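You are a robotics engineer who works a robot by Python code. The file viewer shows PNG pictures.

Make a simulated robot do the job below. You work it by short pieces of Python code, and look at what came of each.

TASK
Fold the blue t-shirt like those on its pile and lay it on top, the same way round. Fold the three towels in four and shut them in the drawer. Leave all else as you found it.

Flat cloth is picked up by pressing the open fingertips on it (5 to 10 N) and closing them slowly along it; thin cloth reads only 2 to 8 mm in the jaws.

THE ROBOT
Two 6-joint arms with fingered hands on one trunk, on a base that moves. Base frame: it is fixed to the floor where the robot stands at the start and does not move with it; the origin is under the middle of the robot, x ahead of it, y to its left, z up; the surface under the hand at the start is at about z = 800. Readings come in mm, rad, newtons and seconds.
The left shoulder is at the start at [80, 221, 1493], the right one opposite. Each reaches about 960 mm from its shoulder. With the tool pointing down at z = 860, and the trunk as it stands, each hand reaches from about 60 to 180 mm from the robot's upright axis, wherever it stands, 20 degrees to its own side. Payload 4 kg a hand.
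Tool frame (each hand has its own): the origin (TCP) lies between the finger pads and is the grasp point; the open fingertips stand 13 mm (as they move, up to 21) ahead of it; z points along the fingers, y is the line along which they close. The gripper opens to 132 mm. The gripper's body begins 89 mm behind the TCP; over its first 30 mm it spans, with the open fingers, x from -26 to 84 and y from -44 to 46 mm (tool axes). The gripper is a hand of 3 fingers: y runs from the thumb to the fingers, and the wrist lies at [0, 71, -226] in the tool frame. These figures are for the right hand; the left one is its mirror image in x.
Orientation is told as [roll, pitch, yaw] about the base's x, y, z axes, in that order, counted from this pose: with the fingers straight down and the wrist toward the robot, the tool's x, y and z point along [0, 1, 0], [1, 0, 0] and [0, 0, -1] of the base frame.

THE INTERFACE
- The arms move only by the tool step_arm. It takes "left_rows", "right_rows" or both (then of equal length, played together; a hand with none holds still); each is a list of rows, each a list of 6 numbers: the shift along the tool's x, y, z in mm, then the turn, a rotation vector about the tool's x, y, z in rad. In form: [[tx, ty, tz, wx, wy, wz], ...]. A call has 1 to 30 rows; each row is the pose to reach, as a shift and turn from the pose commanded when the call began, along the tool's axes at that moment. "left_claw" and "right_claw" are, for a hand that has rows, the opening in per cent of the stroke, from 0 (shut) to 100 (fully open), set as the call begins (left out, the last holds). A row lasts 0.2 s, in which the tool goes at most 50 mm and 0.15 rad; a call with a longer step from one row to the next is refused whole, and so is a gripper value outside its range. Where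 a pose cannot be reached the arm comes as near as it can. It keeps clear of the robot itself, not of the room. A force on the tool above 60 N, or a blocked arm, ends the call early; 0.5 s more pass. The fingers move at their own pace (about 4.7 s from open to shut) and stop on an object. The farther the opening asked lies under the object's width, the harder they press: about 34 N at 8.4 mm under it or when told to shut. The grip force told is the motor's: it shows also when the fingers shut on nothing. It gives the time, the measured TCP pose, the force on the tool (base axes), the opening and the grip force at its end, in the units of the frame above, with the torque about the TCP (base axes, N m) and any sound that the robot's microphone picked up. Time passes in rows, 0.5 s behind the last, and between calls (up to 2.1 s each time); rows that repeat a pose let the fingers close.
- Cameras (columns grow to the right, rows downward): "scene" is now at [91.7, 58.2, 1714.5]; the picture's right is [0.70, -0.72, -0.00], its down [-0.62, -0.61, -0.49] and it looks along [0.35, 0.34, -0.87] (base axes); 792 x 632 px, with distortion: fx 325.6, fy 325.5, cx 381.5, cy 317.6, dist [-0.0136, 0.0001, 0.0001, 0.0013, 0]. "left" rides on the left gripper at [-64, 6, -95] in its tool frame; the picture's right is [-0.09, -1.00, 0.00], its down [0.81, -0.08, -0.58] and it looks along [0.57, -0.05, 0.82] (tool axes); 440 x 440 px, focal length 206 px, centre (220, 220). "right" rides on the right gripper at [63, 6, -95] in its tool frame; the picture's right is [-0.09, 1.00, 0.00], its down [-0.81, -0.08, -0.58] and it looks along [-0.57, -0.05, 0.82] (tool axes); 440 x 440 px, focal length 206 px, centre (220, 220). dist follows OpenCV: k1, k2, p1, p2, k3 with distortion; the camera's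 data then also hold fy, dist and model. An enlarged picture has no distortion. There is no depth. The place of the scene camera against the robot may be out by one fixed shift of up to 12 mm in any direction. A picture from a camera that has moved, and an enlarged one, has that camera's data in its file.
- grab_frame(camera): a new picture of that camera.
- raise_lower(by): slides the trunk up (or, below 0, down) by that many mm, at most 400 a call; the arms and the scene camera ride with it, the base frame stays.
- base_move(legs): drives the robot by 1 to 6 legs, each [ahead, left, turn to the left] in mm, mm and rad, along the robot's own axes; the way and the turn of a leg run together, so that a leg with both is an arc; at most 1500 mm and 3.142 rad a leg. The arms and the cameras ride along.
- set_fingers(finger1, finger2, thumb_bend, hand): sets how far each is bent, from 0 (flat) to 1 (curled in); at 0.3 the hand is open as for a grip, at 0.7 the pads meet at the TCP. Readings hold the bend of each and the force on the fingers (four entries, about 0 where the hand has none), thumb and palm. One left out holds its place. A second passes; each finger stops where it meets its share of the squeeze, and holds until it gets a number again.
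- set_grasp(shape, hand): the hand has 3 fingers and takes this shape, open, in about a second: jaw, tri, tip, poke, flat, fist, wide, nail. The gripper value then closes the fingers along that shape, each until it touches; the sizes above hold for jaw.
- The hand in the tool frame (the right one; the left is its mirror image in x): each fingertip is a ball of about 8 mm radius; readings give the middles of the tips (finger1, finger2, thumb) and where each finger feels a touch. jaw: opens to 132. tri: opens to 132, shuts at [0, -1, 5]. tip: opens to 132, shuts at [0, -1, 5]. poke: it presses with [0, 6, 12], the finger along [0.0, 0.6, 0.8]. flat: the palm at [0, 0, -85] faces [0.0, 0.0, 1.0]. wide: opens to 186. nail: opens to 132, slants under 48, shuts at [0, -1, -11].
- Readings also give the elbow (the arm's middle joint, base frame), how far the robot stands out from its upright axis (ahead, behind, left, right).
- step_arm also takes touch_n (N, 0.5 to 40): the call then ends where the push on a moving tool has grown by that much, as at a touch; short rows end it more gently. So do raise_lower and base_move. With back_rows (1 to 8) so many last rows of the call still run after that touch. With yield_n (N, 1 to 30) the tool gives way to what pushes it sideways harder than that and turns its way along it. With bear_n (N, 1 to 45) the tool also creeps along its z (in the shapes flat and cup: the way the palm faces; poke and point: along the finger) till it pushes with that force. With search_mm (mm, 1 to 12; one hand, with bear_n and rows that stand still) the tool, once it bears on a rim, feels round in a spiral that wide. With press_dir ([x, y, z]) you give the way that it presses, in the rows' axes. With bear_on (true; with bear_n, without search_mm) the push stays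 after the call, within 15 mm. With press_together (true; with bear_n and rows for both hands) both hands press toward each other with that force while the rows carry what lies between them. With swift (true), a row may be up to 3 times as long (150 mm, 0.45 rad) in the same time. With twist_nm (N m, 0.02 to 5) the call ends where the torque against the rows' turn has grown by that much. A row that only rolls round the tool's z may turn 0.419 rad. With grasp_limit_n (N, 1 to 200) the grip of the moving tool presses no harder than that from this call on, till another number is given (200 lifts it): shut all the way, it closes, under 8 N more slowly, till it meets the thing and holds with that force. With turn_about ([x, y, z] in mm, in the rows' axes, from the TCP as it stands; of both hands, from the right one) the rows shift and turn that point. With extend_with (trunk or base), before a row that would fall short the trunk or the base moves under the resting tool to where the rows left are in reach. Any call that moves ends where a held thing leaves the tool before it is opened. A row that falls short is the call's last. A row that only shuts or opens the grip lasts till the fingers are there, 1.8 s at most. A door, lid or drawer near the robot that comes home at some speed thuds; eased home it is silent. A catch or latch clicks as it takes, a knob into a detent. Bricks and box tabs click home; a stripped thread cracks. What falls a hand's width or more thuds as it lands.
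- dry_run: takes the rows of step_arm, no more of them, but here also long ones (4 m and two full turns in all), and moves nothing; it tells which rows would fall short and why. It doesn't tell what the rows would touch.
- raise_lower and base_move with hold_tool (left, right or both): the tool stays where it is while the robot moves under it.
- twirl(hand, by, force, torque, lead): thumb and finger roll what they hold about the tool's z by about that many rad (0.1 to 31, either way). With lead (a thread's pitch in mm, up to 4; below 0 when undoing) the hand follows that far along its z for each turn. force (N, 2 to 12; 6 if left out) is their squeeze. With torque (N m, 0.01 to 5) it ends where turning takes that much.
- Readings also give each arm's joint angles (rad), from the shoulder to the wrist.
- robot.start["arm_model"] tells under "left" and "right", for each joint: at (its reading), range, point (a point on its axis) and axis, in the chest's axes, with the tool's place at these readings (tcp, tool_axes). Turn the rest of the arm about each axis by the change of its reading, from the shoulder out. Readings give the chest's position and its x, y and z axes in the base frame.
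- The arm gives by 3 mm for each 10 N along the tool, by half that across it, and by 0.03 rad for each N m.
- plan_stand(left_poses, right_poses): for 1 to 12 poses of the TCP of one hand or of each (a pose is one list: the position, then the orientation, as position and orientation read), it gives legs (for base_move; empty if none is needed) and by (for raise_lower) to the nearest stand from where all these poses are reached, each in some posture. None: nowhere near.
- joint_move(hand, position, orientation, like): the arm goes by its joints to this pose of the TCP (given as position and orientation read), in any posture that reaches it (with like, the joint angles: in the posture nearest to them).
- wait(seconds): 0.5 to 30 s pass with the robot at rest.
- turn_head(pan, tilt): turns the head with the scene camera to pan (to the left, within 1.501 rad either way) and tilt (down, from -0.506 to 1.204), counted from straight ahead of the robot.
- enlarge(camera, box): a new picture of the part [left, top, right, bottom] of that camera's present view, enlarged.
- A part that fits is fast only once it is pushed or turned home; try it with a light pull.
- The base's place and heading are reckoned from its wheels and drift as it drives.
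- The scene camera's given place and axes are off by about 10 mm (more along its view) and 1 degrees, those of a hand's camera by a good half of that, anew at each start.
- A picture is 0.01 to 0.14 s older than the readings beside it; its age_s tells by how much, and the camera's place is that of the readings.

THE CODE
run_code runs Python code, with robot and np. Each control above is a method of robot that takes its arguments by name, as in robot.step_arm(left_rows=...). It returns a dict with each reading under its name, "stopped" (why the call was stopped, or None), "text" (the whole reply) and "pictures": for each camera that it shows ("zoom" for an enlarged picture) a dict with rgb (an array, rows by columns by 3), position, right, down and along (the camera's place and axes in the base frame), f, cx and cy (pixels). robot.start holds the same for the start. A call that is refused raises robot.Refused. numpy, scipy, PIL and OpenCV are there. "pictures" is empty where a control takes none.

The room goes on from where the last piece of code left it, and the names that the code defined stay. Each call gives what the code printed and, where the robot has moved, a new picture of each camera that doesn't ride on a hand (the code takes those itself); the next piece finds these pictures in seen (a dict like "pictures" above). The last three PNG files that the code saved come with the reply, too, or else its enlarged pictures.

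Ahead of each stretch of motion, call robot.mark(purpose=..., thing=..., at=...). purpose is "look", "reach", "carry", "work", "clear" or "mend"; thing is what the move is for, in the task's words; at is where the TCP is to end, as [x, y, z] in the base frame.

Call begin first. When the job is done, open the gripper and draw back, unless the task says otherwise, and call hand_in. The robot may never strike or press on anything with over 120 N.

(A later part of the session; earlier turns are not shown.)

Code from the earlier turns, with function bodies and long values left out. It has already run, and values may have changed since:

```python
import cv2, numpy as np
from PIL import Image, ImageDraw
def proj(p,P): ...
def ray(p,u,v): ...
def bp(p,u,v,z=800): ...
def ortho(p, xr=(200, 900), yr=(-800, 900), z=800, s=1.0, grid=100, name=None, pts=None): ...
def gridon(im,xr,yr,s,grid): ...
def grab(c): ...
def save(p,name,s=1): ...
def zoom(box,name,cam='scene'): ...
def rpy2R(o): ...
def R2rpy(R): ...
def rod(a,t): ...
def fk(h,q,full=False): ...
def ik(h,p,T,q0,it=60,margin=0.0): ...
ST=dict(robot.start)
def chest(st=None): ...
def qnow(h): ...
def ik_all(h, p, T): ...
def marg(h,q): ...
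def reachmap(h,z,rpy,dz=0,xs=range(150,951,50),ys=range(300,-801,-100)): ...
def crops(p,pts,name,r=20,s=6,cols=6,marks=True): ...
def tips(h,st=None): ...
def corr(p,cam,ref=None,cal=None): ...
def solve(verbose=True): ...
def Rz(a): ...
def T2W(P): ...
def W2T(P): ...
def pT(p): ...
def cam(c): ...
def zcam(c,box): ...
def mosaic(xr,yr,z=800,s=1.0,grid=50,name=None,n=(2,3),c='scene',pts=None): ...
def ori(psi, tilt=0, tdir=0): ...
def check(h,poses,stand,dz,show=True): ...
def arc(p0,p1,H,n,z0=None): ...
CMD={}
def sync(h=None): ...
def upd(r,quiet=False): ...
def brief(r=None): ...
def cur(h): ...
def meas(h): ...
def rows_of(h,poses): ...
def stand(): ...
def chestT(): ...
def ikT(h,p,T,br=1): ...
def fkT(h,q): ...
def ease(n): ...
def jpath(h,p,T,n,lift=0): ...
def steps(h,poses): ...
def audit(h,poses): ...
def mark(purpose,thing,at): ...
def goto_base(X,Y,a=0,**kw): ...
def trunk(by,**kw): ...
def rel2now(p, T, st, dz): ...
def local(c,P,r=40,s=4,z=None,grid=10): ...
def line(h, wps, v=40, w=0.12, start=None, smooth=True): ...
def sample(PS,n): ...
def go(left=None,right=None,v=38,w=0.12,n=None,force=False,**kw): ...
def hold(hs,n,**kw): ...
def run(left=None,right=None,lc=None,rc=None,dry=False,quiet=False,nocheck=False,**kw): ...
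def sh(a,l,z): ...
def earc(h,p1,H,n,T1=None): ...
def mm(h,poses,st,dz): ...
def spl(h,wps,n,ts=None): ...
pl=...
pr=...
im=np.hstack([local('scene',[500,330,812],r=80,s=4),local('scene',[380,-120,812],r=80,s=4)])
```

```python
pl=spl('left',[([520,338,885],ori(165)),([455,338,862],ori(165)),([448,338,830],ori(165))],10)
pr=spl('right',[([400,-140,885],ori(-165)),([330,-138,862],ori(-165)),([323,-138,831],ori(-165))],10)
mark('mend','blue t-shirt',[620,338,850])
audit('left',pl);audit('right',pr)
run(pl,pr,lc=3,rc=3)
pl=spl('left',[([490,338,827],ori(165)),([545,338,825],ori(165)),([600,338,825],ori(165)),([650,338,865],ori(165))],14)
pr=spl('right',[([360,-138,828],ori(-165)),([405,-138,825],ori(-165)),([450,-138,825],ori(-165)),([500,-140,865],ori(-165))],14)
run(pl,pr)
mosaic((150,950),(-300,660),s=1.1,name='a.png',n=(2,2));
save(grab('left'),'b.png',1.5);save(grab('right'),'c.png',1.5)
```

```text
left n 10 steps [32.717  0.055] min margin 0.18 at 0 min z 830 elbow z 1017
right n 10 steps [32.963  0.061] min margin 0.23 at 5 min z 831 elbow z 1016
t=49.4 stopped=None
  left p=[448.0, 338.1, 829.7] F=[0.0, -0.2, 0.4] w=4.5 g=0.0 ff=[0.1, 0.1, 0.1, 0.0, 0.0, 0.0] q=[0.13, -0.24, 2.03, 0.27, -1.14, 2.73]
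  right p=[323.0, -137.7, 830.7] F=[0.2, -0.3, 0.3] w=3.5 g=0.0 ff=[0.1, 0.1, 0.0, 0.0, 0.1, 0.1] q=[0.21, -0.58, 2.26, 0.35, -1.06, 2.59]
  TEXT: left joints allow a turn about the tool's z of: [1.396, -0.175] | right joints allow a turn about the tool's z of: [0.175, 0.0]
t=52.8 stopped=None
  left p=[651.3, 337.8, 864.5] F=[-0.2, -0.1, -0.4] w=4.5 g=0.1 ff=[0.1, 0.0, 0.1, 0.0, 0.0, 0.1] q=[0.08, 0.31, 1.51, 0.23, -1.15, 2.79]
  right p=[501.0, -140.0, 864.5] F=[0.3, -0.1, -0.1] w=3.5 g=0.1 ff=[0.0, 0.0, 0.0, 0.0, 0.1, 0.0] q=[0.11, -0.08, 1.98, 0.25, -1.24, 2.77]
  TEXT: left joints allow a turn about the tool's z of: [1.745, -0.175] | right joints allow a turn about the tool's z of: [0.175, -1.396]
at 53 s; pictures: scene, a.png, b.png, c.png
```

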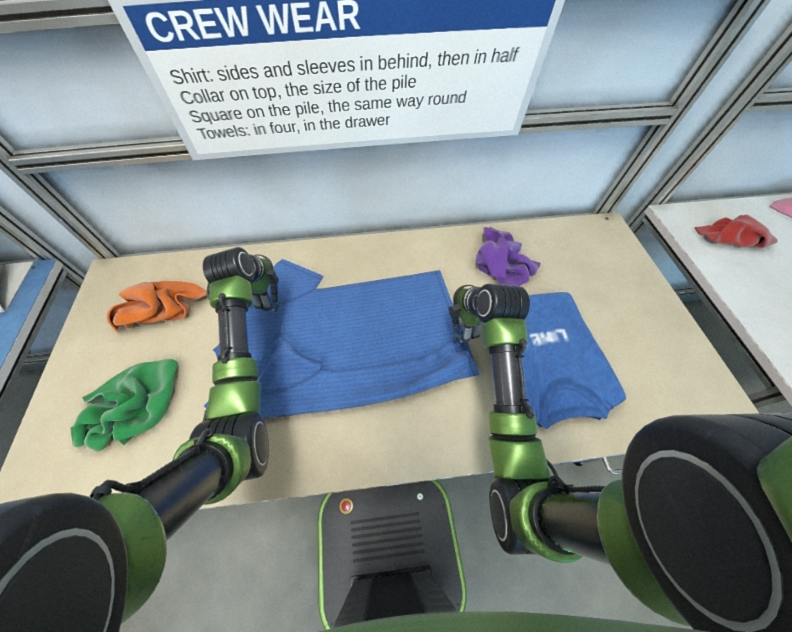

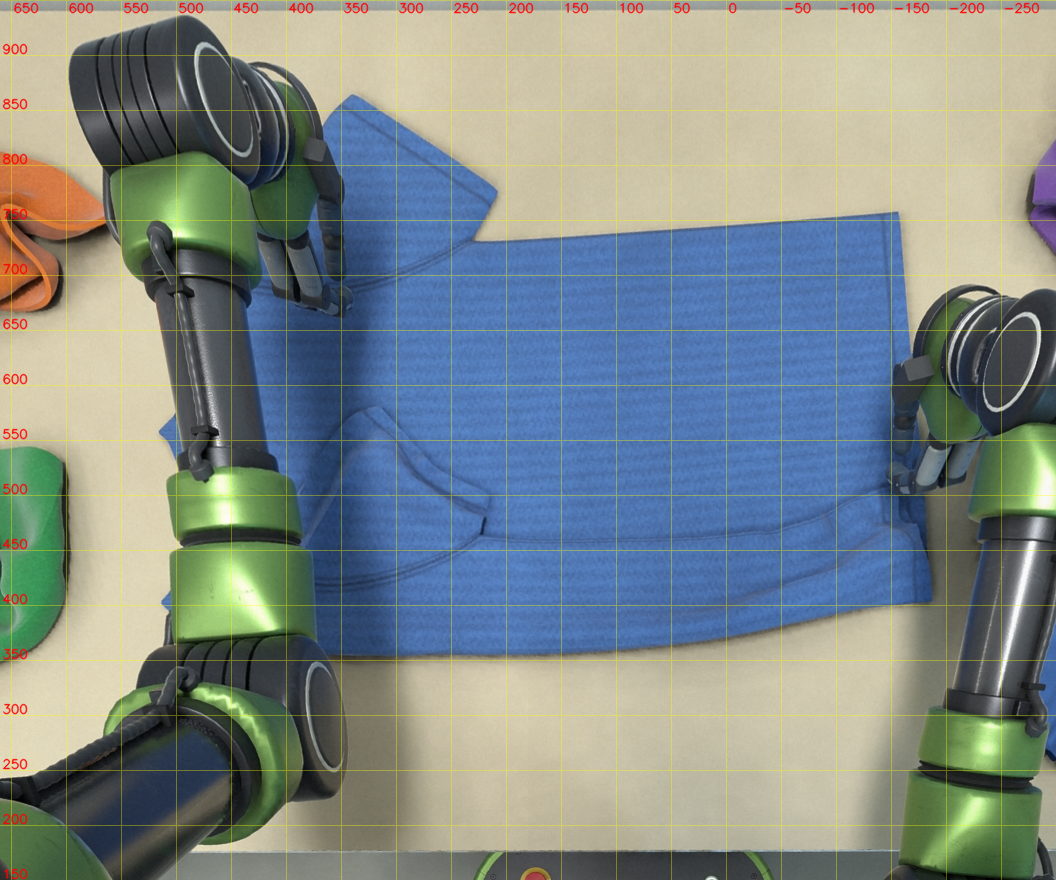

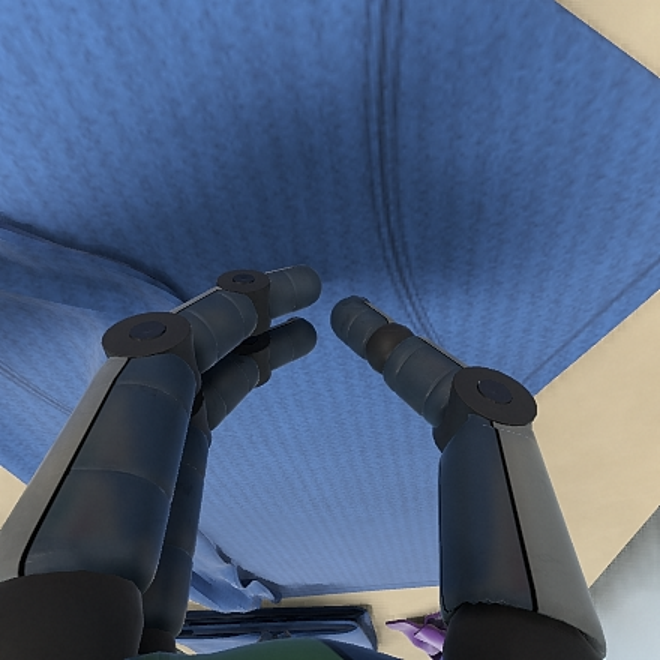

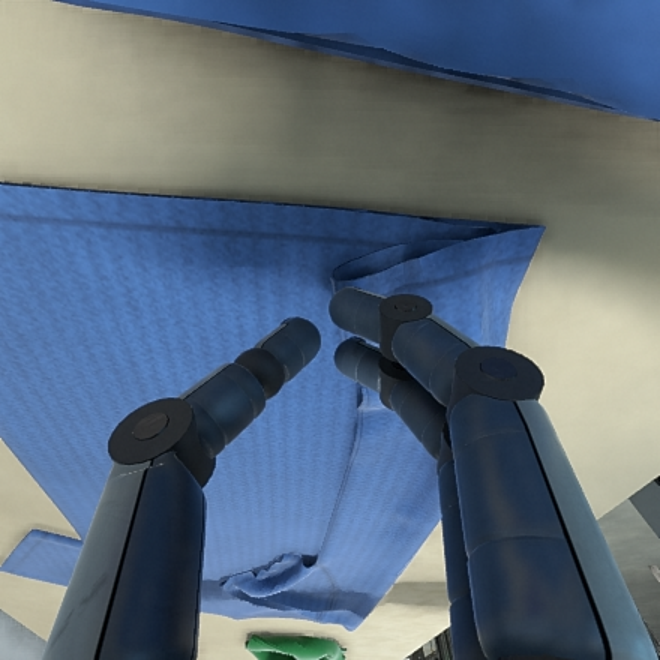

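```python
mark('reach','blue t-shirt',[858,339,830])
goto_base(120,100,0)
go([([856,338,845],ori(170))],[([750,-138,845],ori(-170))],lc=22,rc=22)
mosaic((300,950),(-300,660),s=1.1,name='a.png',n=(2,2));
save(grab('left'),'b.png',1.5);save(grab('right'),'c.png',1.5)
im=np.vstack([np.hstack([local(c,P,r=50,s=4) for P in ([860,340,805],[755,-156,805])]) for c in('scene',)]+[np.hstack([local('left',[860,340,805],r=50,s=4),local('right',[755,-156,805],r=50,s=4)])]);Image.fromarray(im).save('c.png')
```

```text
t=54.9 stopped=None
  left p=[757.0, 338.0, 865.3] F=[0.1, 0.0, -0.2] w=4.5 g=0.0 ff=[0.0, 0.1, 0.0, 0.1, 0.0, 0.1] q=[0.08, 0.3, 1.51, 0.23, -1.15, 2.79]
  right p=[608.2, -140.2, 865.0] F=[0.4, 0.4, 0.5] w=3.5 g=0.1 ff=[0.0, 0.0, 0.0, 0.1, 0.0, 0.1] q=[0.11, -0.08, 1.98, 0.25, -1.24, 2.77]
  stand [116.07   94.686  -0.002]
left n 4 steps [29.449  0.024] min margin 0.16 at 3 min z 845 elbow z 1058
right n 4 steps [41.741  0.026] min margin 0.12 at 3 min z 845 elbow z 1018
t=56.2 stopped=None
  left p=[856.6, 337.9, 845.2] F=[-0.2, -0.5, -0.1] w=29.4 g=0.1 ff=[0.0, 0.0, 0.0, 0.0, 0.0, 0.1] q=[0.05, 0.6, 0.99, 0.18, -0.91, 2.85]
  right p=[750.8, -138.1, 844.7] F=[0.3, 0.0, 0.2] w=28.5 g=0.2 ff=[0.0, 0.0, 0.0, 0.1, 0.0, 0.0] q=[0.06, 0.28, 1.49, 0.17, -1.09, 2.88]
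  TEXT: left joints allow a turn about the tool's z of: [1.047, 0.0] | right joints allow a turn about the tool's z of: [0.0, -1.92]
at 56 s; pictures: scene, a.png, b.png, c.png
```

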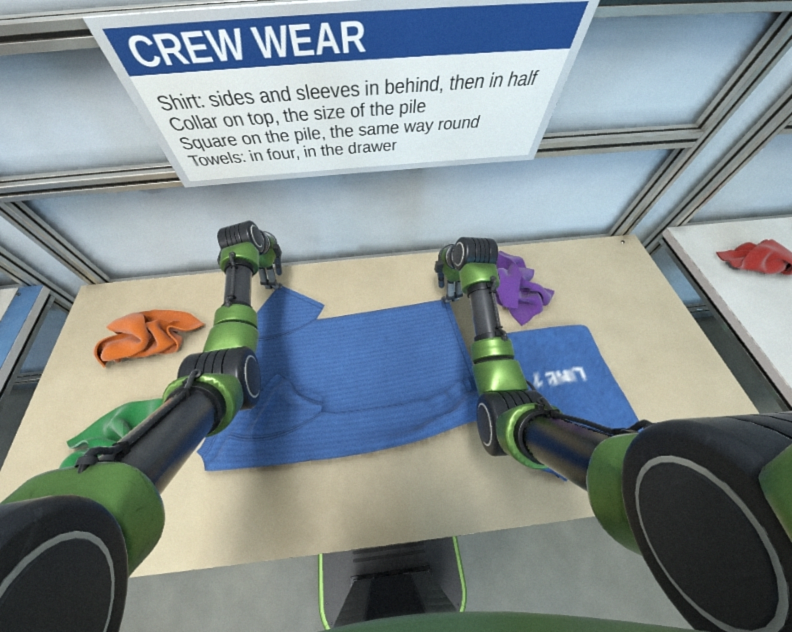

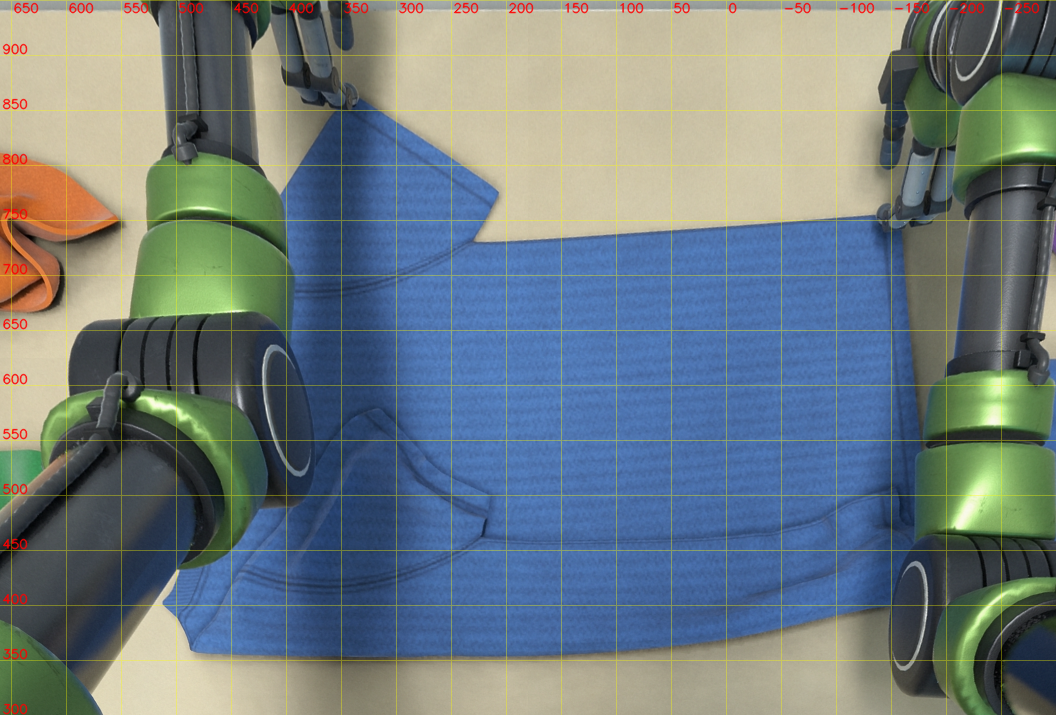

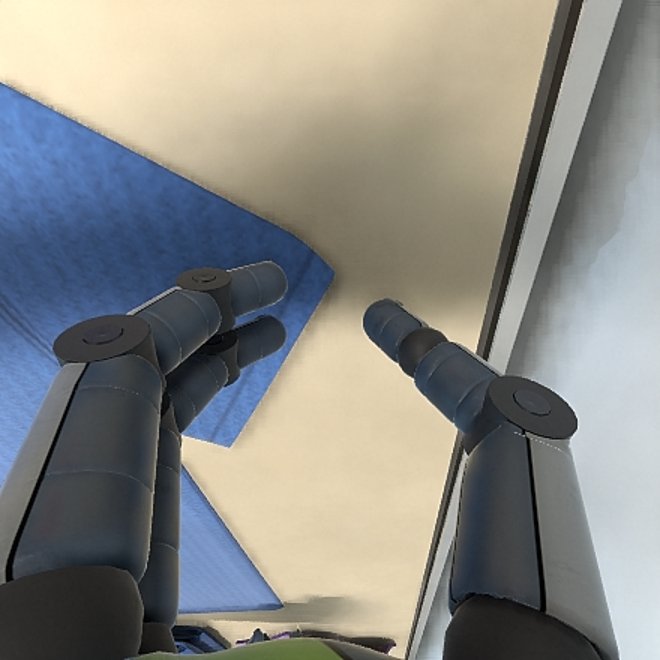

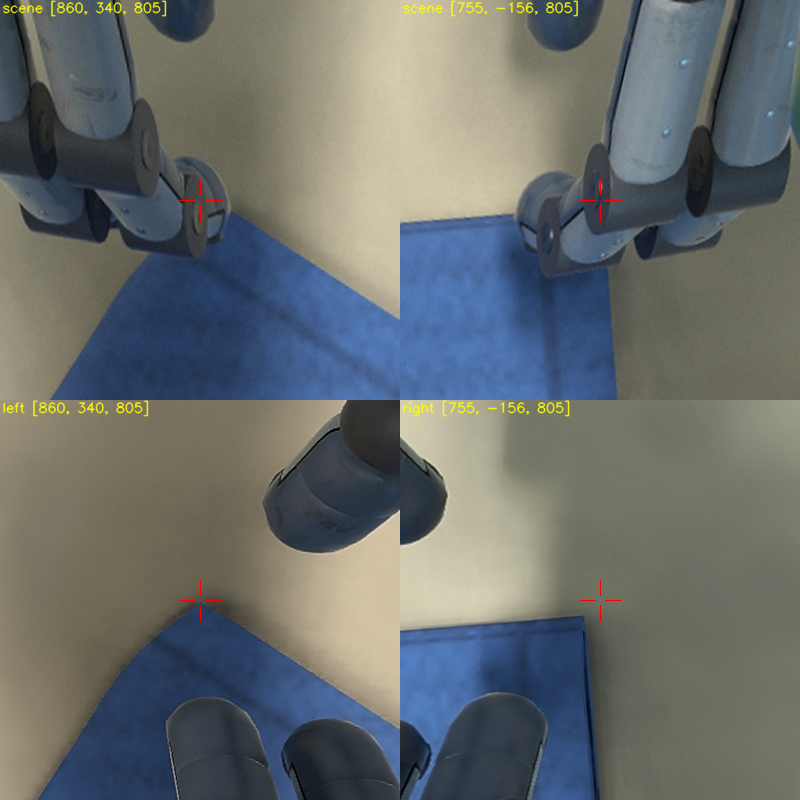

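```python
def pinch(hs,n1=4,n2=7,bear=7):
    hold(hs,n1,bear_n=bear,quiet=True,nocheck=True)
    print('  down',[ (np.round(meas(h)[0],1).tolist(),ST[h+'_ft_force']) for h in hs])
    hold(hs,n2,bear_n=bear,lc=0 if 'left' in hs else None,rc=0 if 'right' in hs else None,nocheck=True)
    for h in hs:  # the arm gives 3 mm per 10 N along the tool
        p,T=CMD[h];CMD[h]=(p+T[:,2]*0.3*max(0,-np.dot(ST[h+'_ft_force'],T[:,2])),T)
go([([855,334,821],ori(170))],[([747,-133,821],ori(-170))],n=3,quiet=True)
mark('work','blue t-shirt',[850,334,845])
pinch(['left','right'])
go([([850,334,845],ori(170))],[([742,-133,842],ori(-170))],n=3)
mosaic((300,950),(-300,660),s=1.1,name='a.png',n=(2,2));
save(grab('left'),'b.png',1.5);save(grab('right'),'c.png',1.5)
```

```text
left n 3 steps [9.741 0.   ] min margin 0.16 at 0 min z 821 elbow z 1109
right n 3 steps [9.879 0.   ] min margin 0.12 at 0 min z 821 elbow z 1041
  down [([855.3, 334.2, 815.4], [-1.3, -0.6, 6.8]), ([747.1, -133.2, 815.7], [-0.5, -0.3, 6.5])]
t=62.7 stopped=None
  left p=[856.4, 334.3, 809.2] F=[-1.4, -0.1, 6.8] w=0.0 g=33.9 ff=[0.0, 0.1, 0.0, 0.0, 0.0, 0.0] q=[0.05, 0.62, 0.84, 0.2, -0.78, 2.83]
  right p=[747.1, -133.1, 811.7] F=[0.8, 0.2, 1.2] w=0.0 g=34.2 ff=[0.0, 0.0, 0.0, 0.1, 0.1, 0.0] q=[0.05, 0.26, 1.41, 0.18, -0.99, 2.88]
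  TEXT: left joints allow a turn about the tool's z of: [0.873, 0.0] | right joints allow a turn about the tool's z of: [0.0, -5.934]
left n 3 steps [15.351  0.002] min margin 0.15 at 2 min z 819 elbow z 1104
right n 3 steps [12.435  0.002] min margin 0.10 at 2 min z 821 elbow z 1040
t=64.1 stopped=None
  left p=[849.1, 334.0, 844.0] F=[0.0, -0.1, -0.7] w=0.0 g=16.8 ff=[0.0, 0.0, 0.1, 0.0, 0.0, 0.1] q=[0.05, 0.58, 1.02, 0.18, -0.93, 2.87]
  right p=[742.3, -132.5, 842.5] F=[0.3, 0.0, -0.2] w=0.0 g=2.7 ff=[0.0, 0.0, 0.0, 0.0, 0.1, 0.0] q=[0.04, 0.25, 1.52, 0.15, -1.09, 2.9]
  TEXT: left joints allow a turn about the tool's z of: [1.222, 0.0] | right joints allow a turn about the tool's z of: [0.0, -1.92]
at 66 s; pictures: scene, a.png, b.png, c.png
```

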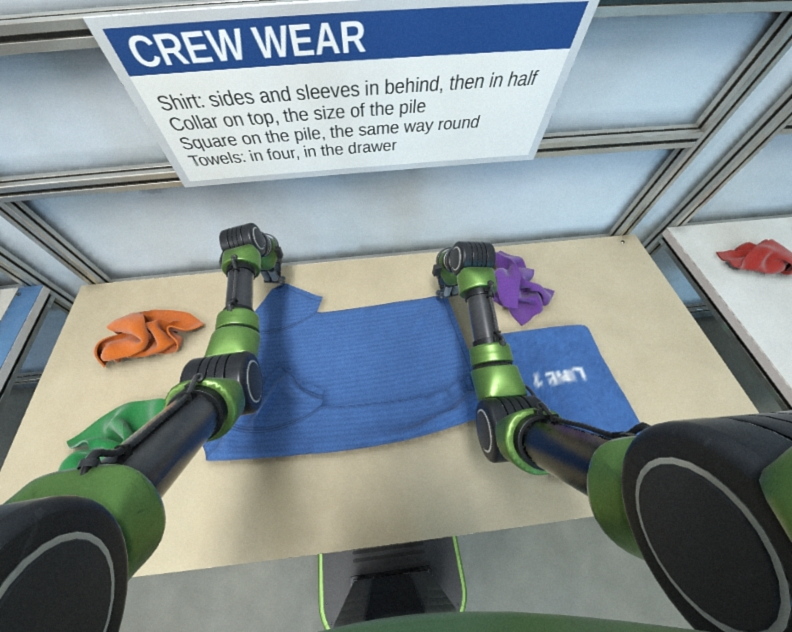

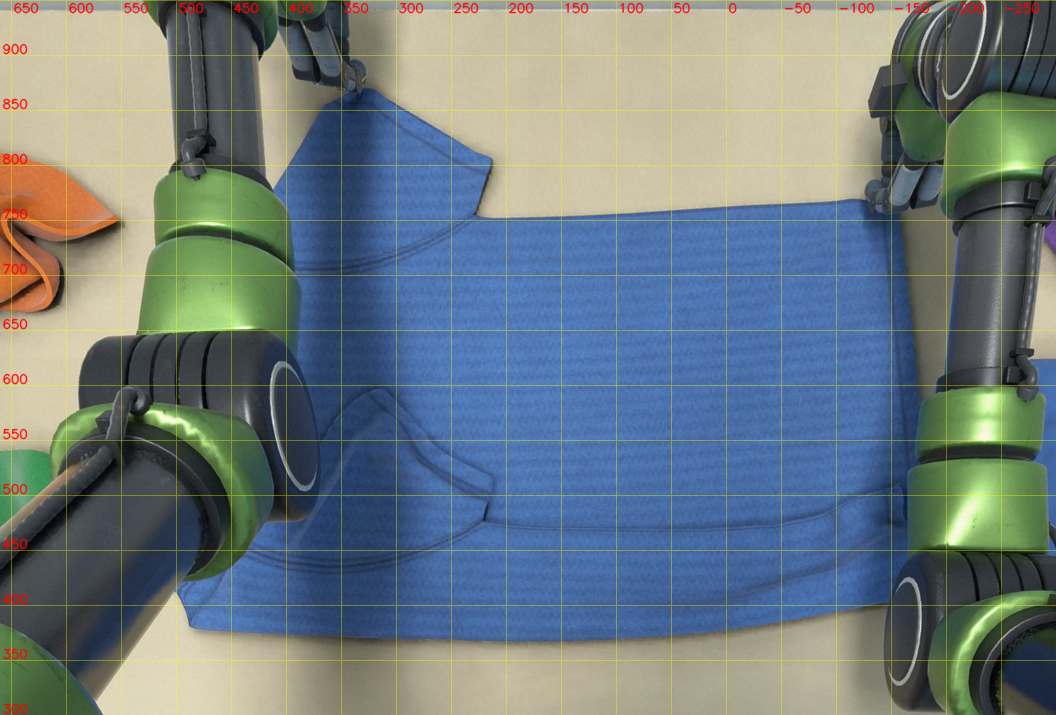

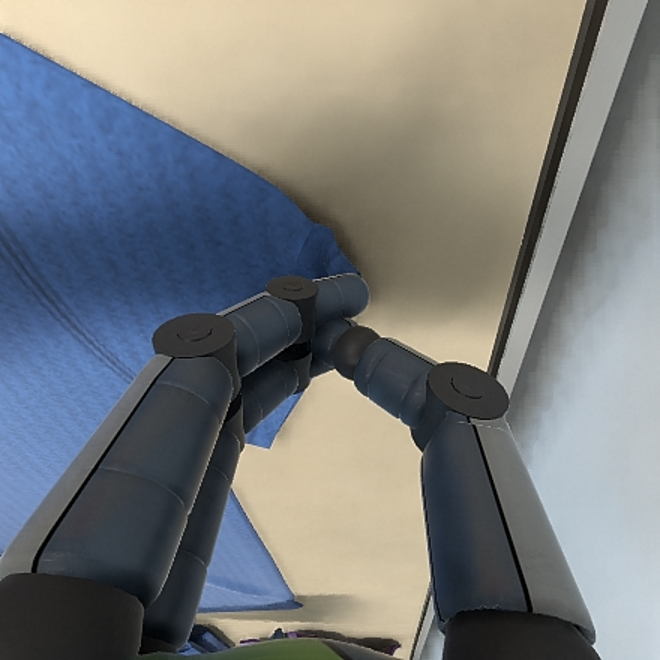

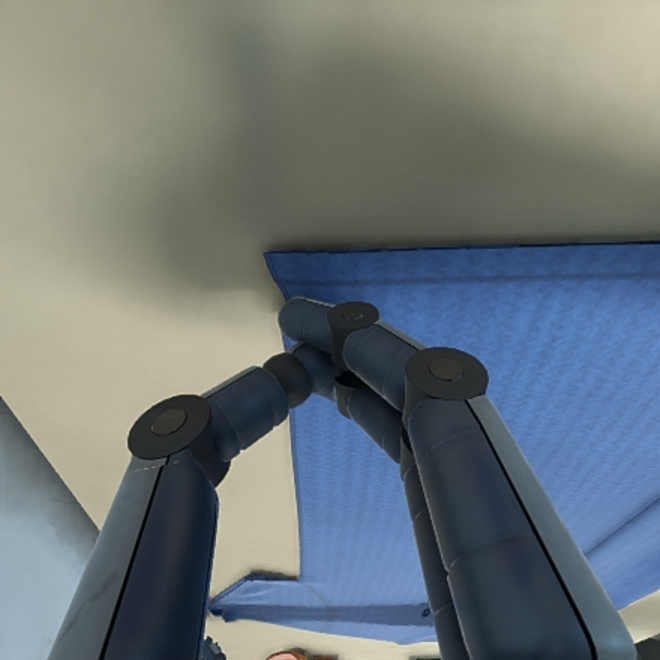

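```python
print(ST['left_fingertips'],ST['left_bend'],ST['right_fingertips'],ST['right_bend'])
save(zcam('left',[140,120,300,280]),'a.png',1.5);save(zcam('right',[140,130,300,290]),'b.png',1.5)
im=np.hstack([local('scene',P,r=60,s=4) for P in ([865,335,805],[760,-140,805])]);Image.fromarray(im).save('c.png')
```

```text
[[-12.3, -5.4, 0.8], [12.5, -4.0, 2.3], [-0.3, 7.2, -1.8]] [0.76, 0.75, 0.73] [[11.9, -4.1, 1.4], [-12.4, -4.6, 1.6], [-0.1, 5.9, -0.9]] [0.75, 0.75, 0.73]
at 66 s; pictures: a.png, b.png, c.png
```

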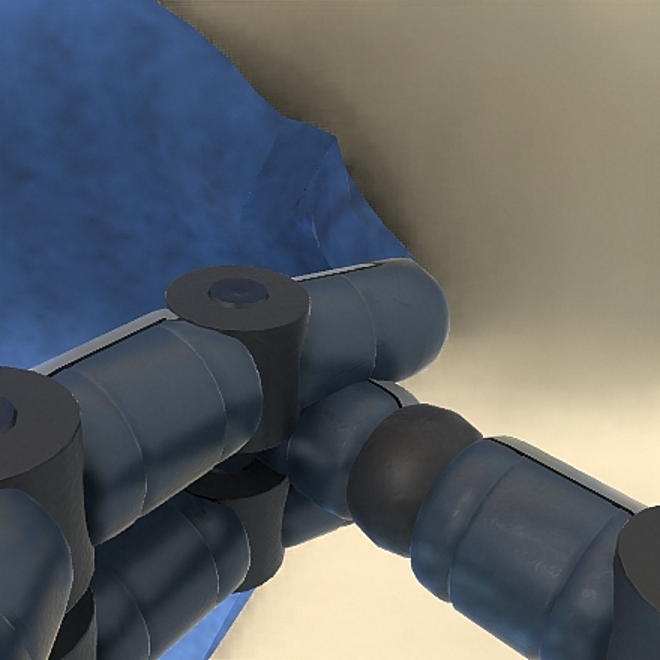

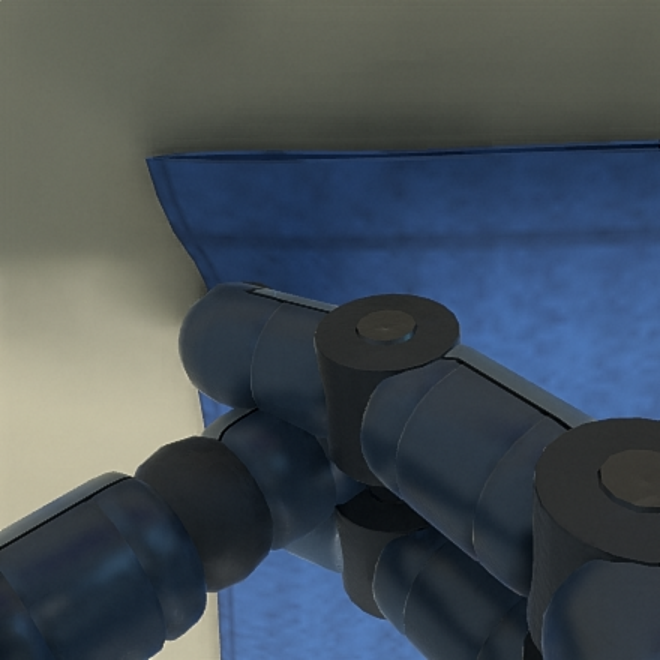

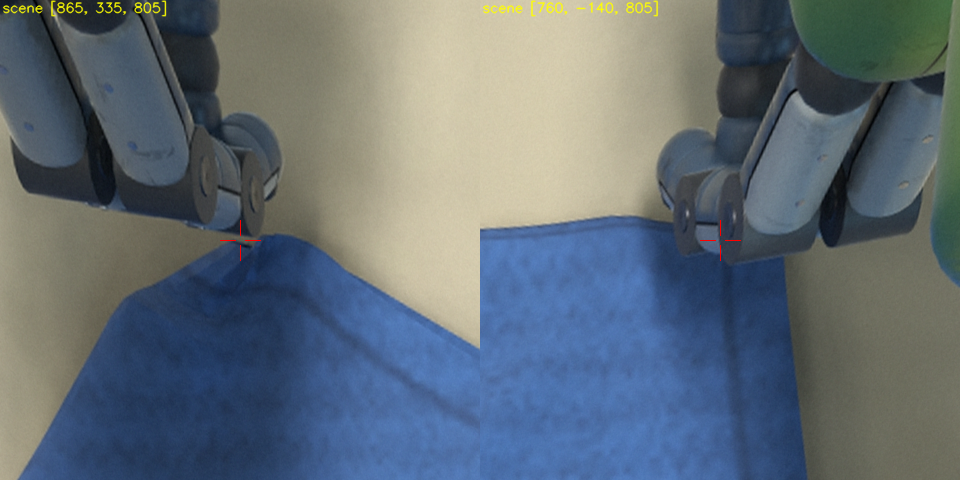

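```python
mark('mend','blue t-shirt',[825,338,815])
go([([827,338,842],ori(170)),([825,338,830],ori(170))],[([730,-139,840],ori(-170)),([729,-139,830],ori(-170))],n=8,lc=31,rc=31)
print(ST['left_fingertips'],ST['right_fingertips'])
go([([825,338,820],ori(170))],[([729,-139,820],ori(-170))],n=2,quiet=True)
hold(['left','right'],4,bear_n=7,nocheck=True)
save(grab('left'),'b.png',1.5);save(grab('right'),'c.png',1.5)
```

```text
left n 8 steps [5.41 0.  ] min margin 0.15 at 0 min z 830 elbow z 1084
right n 8 steps [3.578 0.   ] min margin 0.11 at 0 min z 830 elbow z 1035
t=68.0 stopped=None
  left p=[823.5, 338.1, 828.8] F=[0.0, 0.0, 0.3] w=40.0 g=0.1 ff=[0.1, 0.0, 0.0, 0.1, 0.1, 0.0] q=[0.06, 0.5, 1.12, 0.18, -0.94, 2.86]
  right p=[729.9, -138.5, 830.6] F=[0.1, 0.5, 0.4] w=41.3 g=0.1 ff=[0.0, 0.1, 0.0, 0.1, 0.1, 0.0] q=[0.06, 0.22, 1.53, 0.17, -1.07, 2.88]
  TEXT: left joints allow a turn about the tool's z of: [1.396, 0.0] | right joints allow a turn about the tool's z of: [0.0, -1.92]
[[-12.2, 28.4, 6.2], [12.0, 29.2, 5.8], [-0.4, -29.9, 4.3]] [[11.9, 28.1, 5.8], [-12.0, 29.3, 5.4], [-0.8, -29.4, 3.8]]
left n 2 steps [5. 0.] min margin 0.16 at 0 min z 820 elbow z 1084
right n 2 steps [5. 0.] min margin 0.13 at 0 min z 820 elbow z 1035
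t=70.0 stopped=None
  left p=[824.2, 337.7, 816.2] F=[-0.4, -0.6, 5.1] w=40.6 g=0.1 ff=[0.1, 0.0, 0.0, 0.1, 0.0, 0.0] q=[0.06, 0.5, 1.06, 0.19, -0.89, 2.84]
  right p=[729.5, -138.7, 815.6] F=[0.0, -0.2, 7.2] w=41.9 g=0.0 ff=[0.1, 0.1, 0.0, 0.0, 0.1, 0.0] q=[0.06, 0.22, 1.48, 0.17, -1.03, 2.87]
  TEXT: left joints allow a turn about the tool's z of: [1.222, 0.0] | right joints allow a turn about the tool's z of: [0.0, -2.094]
at 70 s; pictures: scene, b.png, c.png
```

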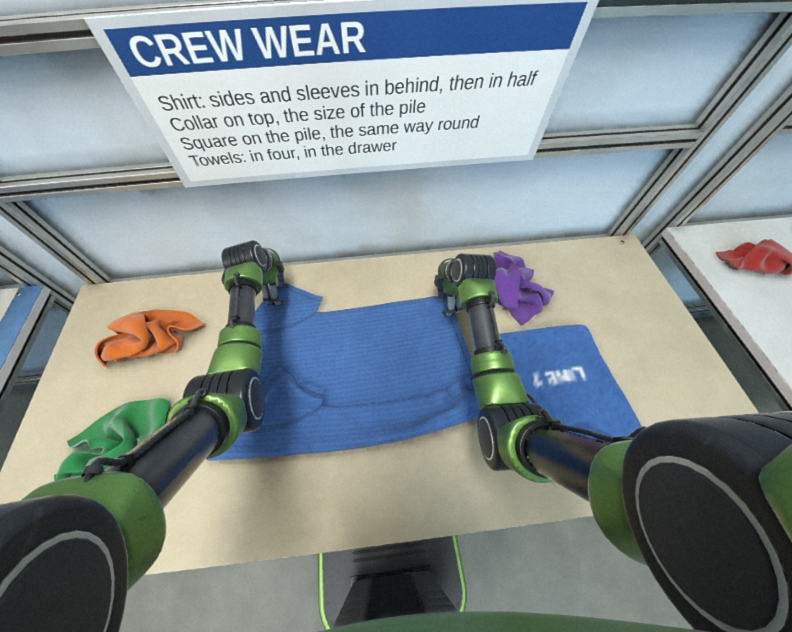

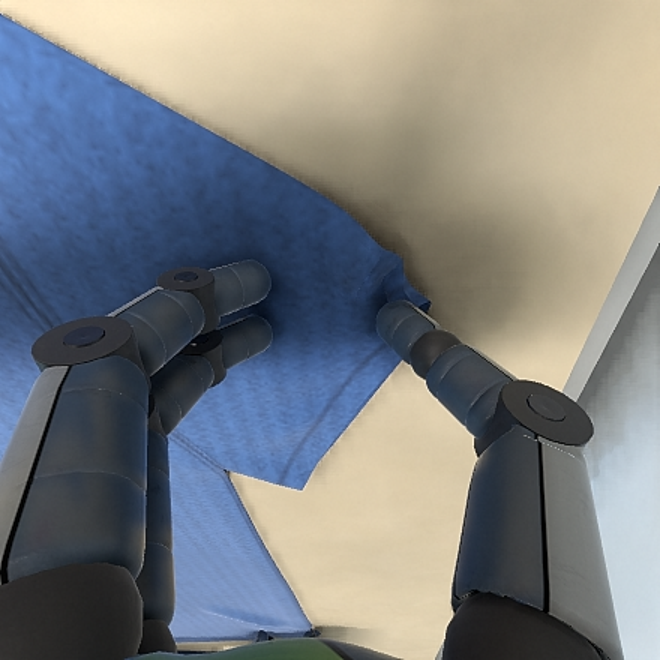

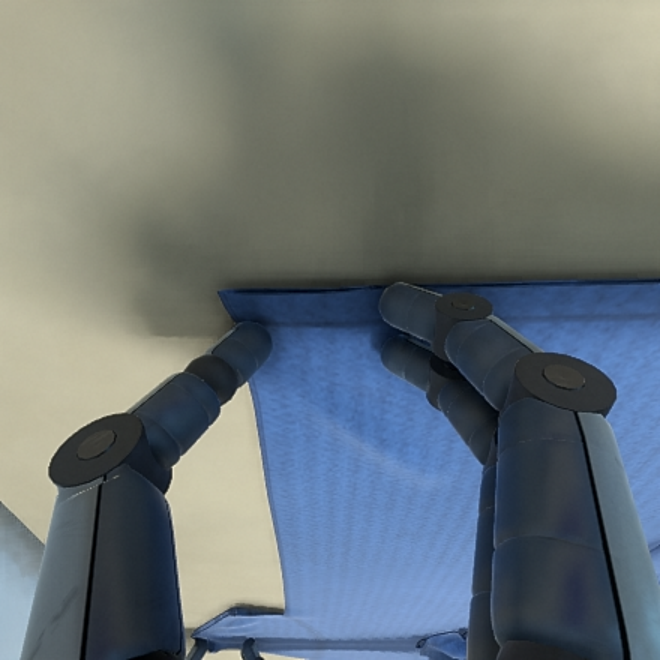

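```python
mark('work','blue t-shirt',[820,338,845])
hold(['left','right'],9,bear_n=7.5,lc=0,rc=0,nocheck=True)
print(ST['left_fingertips'],ST['right_fingertips'])
for h in ('left','right'):
    p,T=CMD[h];CMD[h]=(p+T[:,2]*0.3*max(0,-np.dot(ST[h+'_ft_force'],T[:,2])),T)
go([([820,338,845],ori(170))],[([725,-139,842],ori(-170))],n=3)
print(ST['left_fingertips'],ST['right_fingertips'])
mosaic((300,950),(-300,660),s=1.1,name='a.png',n=(2,2));
save(grab('left'),'b.png',1.5);save(grab('right'),'c.png',1.5)
```

```text
t=74.5 stopped=None
  left p=[824.8, 338.0, 815.4] F=[0.3, 0.6, 6.7] w=0.0 g=34.0 ff=[0.0, 0.0, 0.1, 0.1, 0.0, 0.1] q=[0.06, 0.51, 1.06, 0.19, -0.89, 2.84]
  right p=[729.7, -138.7, 815.4] F=[-1.0, -0.4, 8.4] w=2.6 g=34.0 ff=[0.0, 0.1, 0.1, 0.0, 0.0, 0.0] q=[0.06, 0.22, 1.48, 0.17, -1.02, 2.87]
  TEXT: left joints allow a turn about the tool's z of: [1.222, 0.0] | right joints allow a turn about the tool's z of: [0.0, -2.094]
[[-12.2, 4.8, 5.1], [11.7, 3.3, 5.7], [-0.1, -7.9, 2.4]] [[11.3, 11.3, 5.3], [-11.9, 11.6, 4.1], [0.5, -5.9, 3.1]]
left n 3 steps [12.788  0.001] min margin 0.14 at 2 min z 823 elbow z 1082
right n 3 steps [11.802  0.003] min margin 0.12 at 2 min z 822 elbow z 1035
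t=75.7 stopped=None
  left p=[818.7, 337.8, 842.8] F=[0.0, -0.2, -0.3] w=0.0 g=34.4 ff=[0.1, 0.0, 0.0, 0.0, 0.0, 0.0] q=[0.06, 0.48, 1.19, 0.18, -0.99, 2.87]
  right p=[724.8, -139.3, 840.7] F=[0.1, -0.1, -0.1] w=2.6 g=33.6 ff=[0.0, 0.0, 0.0, 0.0, 0.0, 0.1] q=[0.06, 0.21, 1.58, 0.17, -1.1, 2.88]
  TEXT: left joints allow a turn about the tool's z of: [1.571, 0.0] | right joints allow a turn about the tool's z of: [0.0, -1.745]
[[-12.2, 3.5, 5.3], [11.7, 3.3, 5.7], [-0.1, -7.9, 2.4]] [[12.2, 9.0, 3.9], [-11.8, 11.3, 3.9], [-0.2, -2.7, 1.8]]
at 76 s; pictures: scene, a.png, b.png, c.png
```

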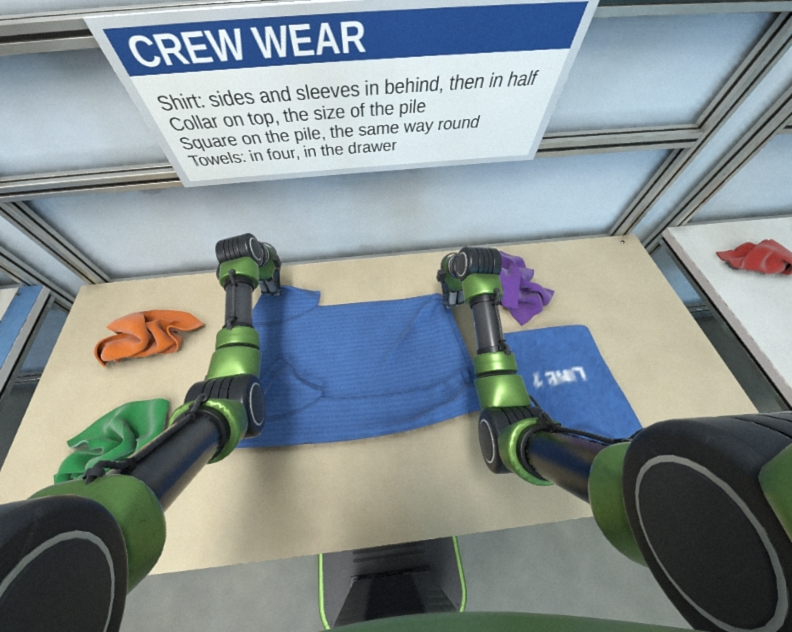

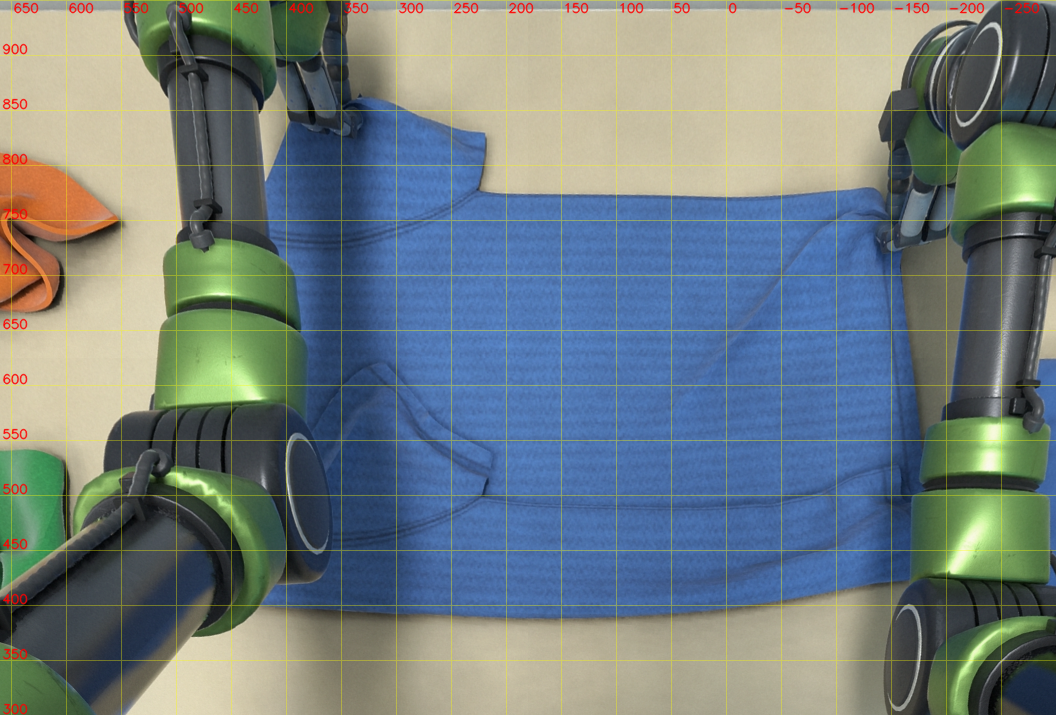

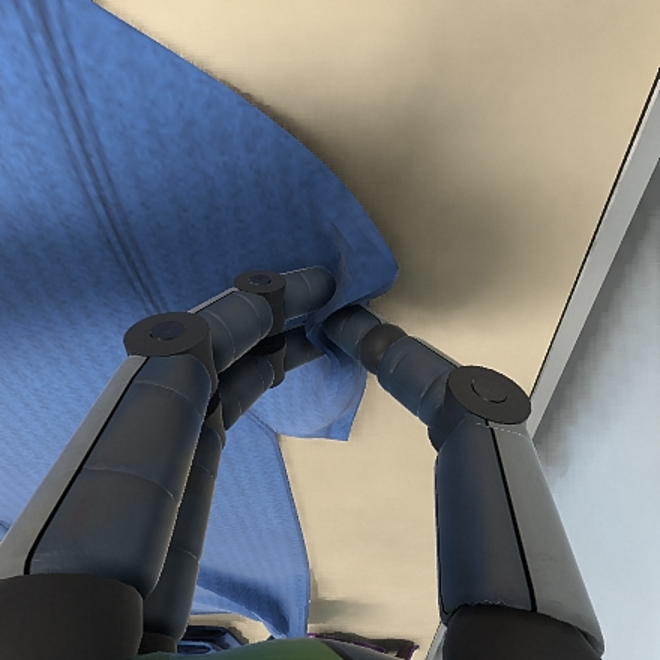

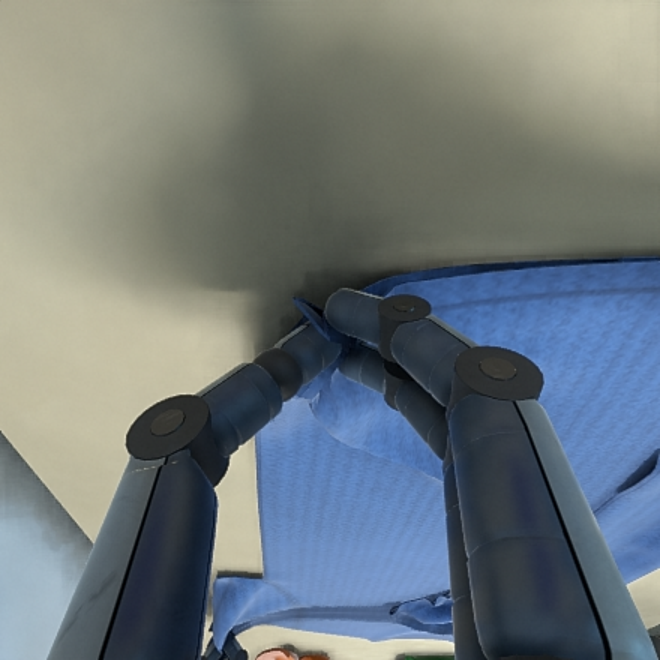

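```python
sync()
mark('work','blue t-shirt',[555,335,842])
pl=spl('left',[([755,337,912],ori(170,8,0)),([672,336,953],ori(170,24,0))],8)
pr=spl('right',[([702,-139,858],ori(-170,8,0)),([676,-139,868],ori(-170,24,0))],8)
audit('left',pl);audit('right',pr)
run(pl,pr)
goto_base(-70,100,0,hold_tool='both')
mosaic((300,950),(-300,660),s=1.1,name='a.png',n=(2,2));
save(grab('left'),'b.png',1.5);save(grab('right'),'c.png',1.5)
```

```text
left n 8 steps [27.44   0.085] min margin 0.12 at 3 min z 857 elbow z 1016
right n 8 steps [8.436 0.085] min margin 0.12 at 0 min z 844 elbow z 1016
t=79.1 stopped=None
  left p=[672.1, 336.0, 952.6] F=[0.7, 0.6, -0.1] w=0.0 g=33.7 ff=[0.0, 0.0, 0.0, 0.1, 0.0, 0.1] q=[0.09, -0.12, 2.14, 0.24, -0.93, 2.82]
  right p=[674.8, -139.1, 869.1] F=[1.0, 1.3, 0.0] w=2.2 g=34.2 ff=[0.1, 0.0, 0.0, 0.0, 0.0, 0.1] q=[0.09, -0.16, 1.93, 0.32, -0.7, 2.72]
  TEXT: left joints allow a turn about the tool's z of: [1.745, 0.0] | right joints allow a turn about the tool's z of: [0.0, -2.094]
t=83.7 stopped=None
  left p=[670.0, 330.2, 952.2] F=[0.3, 0.4, -0.2] w=0.0 g=33.8 ff=[0.0, 0.1, 0.0, 0.0, 0.1, 0.0] q=[0.04, 0.35, 1.55, 0.21, -0.8, 2.84]
  right p=[670.0, -144.5, 868.8] F=[0.4, 1.1, 0.0] w=2.2 g=34.0 ff=[0.0, 0.0, 0.1, 0.1, 0.0, 0.1] q=[0.07, 0.34, 1.33, 0.34, -0.58, 2.69]
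  stand [-72.599 105.449  -0.011]
at 84 s; pictures: scene, a.png, b.png, c.png
```

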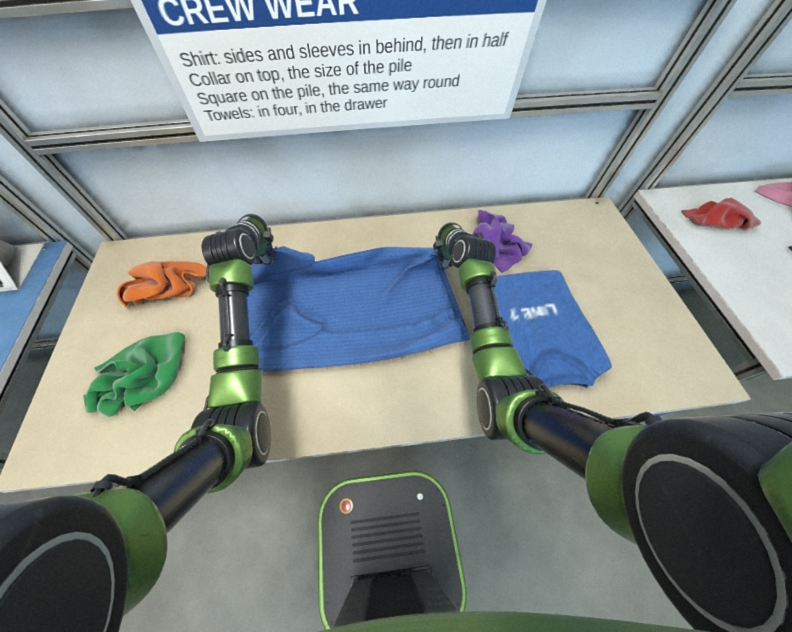

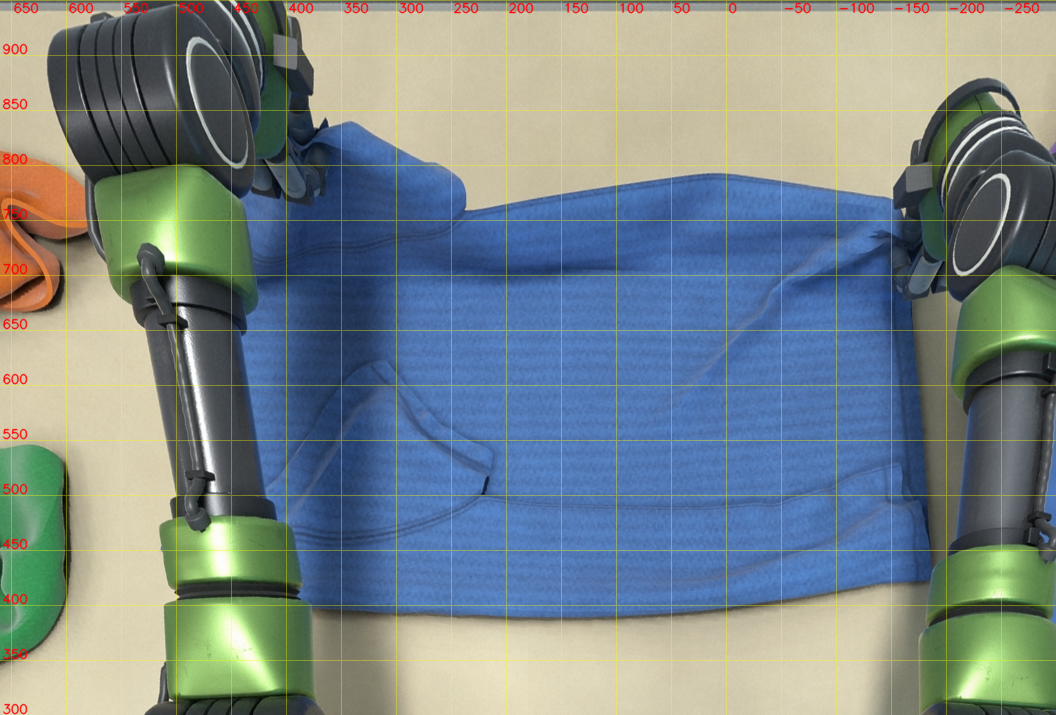

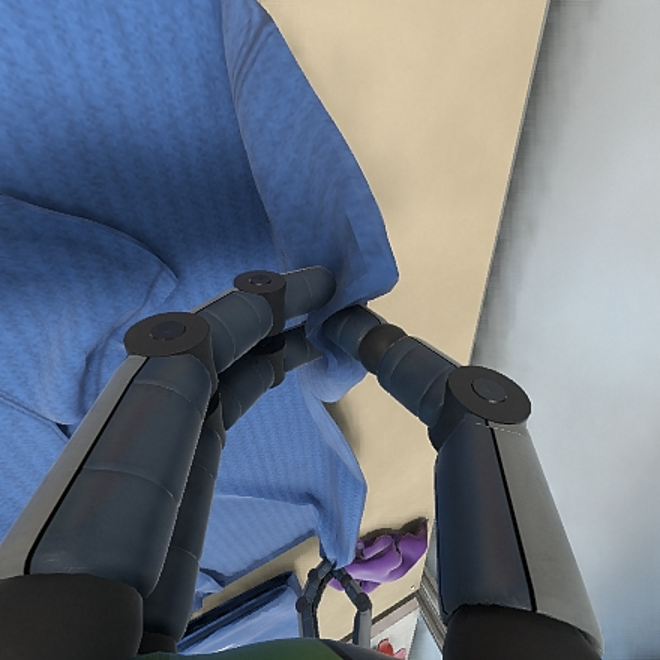

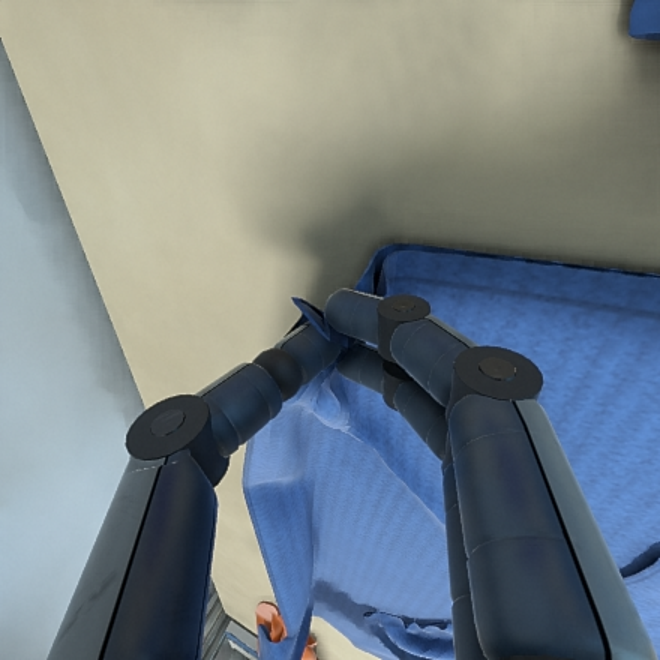

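```python
pl=spl('left',[([610,333,905],ori(170,42,0)),([552,333,846],ori(170,57,0))],10)
pr=spl('right',[([655,-143,862],ori(-170,40,0)),([640,-143,843],ori(-170,53,0))],10)
audit('left',pl);audit('right',pr)
check('left',pl[-1:],stand(),-100);check('right',pr[-1:],stand(),-100)
run(pl,pr)
mosaic((300,950),(-300,660),s=1.1,name='a.png',n=(2,2));
save(grab('left'),'b.png',1.5);save(grab('right'),'c.png',1.5)
```

```text
left n 10 steps [19.468  0.075] min margin 0.19 at 0 min z 846 elbow z 1016
right n 10 steps [5.352 0.067] min margin 0.33 at 0 min z 843 elbow z 1025
left [552. 333. 846.] [ 0.08 -0.12  1.49  2.61 -0.36  0.38] m 0.25 elbow [  -2.  323. 1016.] wrist [325. 346. 910.]
right [ 640. -143.  843.] [ 0.08  0.14  1.23  2.43 -0.31  0.55] m 0.43 elbow [  91. -126. 1026.] wrist [ 418. -155.  923.]
t=86.7 stopped=None
  left p=[551.9, 333.2, 845.6] F=[1.9, 1.9, -0.6] w=0.0 g=33.7 ff=[0.1, 0.1, 0.1, 0.1, 0.0, 0.0] q=[0.07, -0.14, 1.51, 2.62, -0.36, 0.36]
  right p=[639.9, -143.0, 843.1] F=[1.4, 1.6, 0.7] w=2.2 g=34.3 ff=[0.0, 0.0, 0.1, 0.1, 0.1, 0.1] q=[0.08, 0.12, 1.26, 2.42, -0.3, 0.57]
  TEXT: left joints allow a turn about the tool's z of: [5.934, 0.0] | right joints allow a turn about the tool's z of: [0.0, -5.76]
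at 87 s; pictures: scene, a.png, b.png, c.png
```

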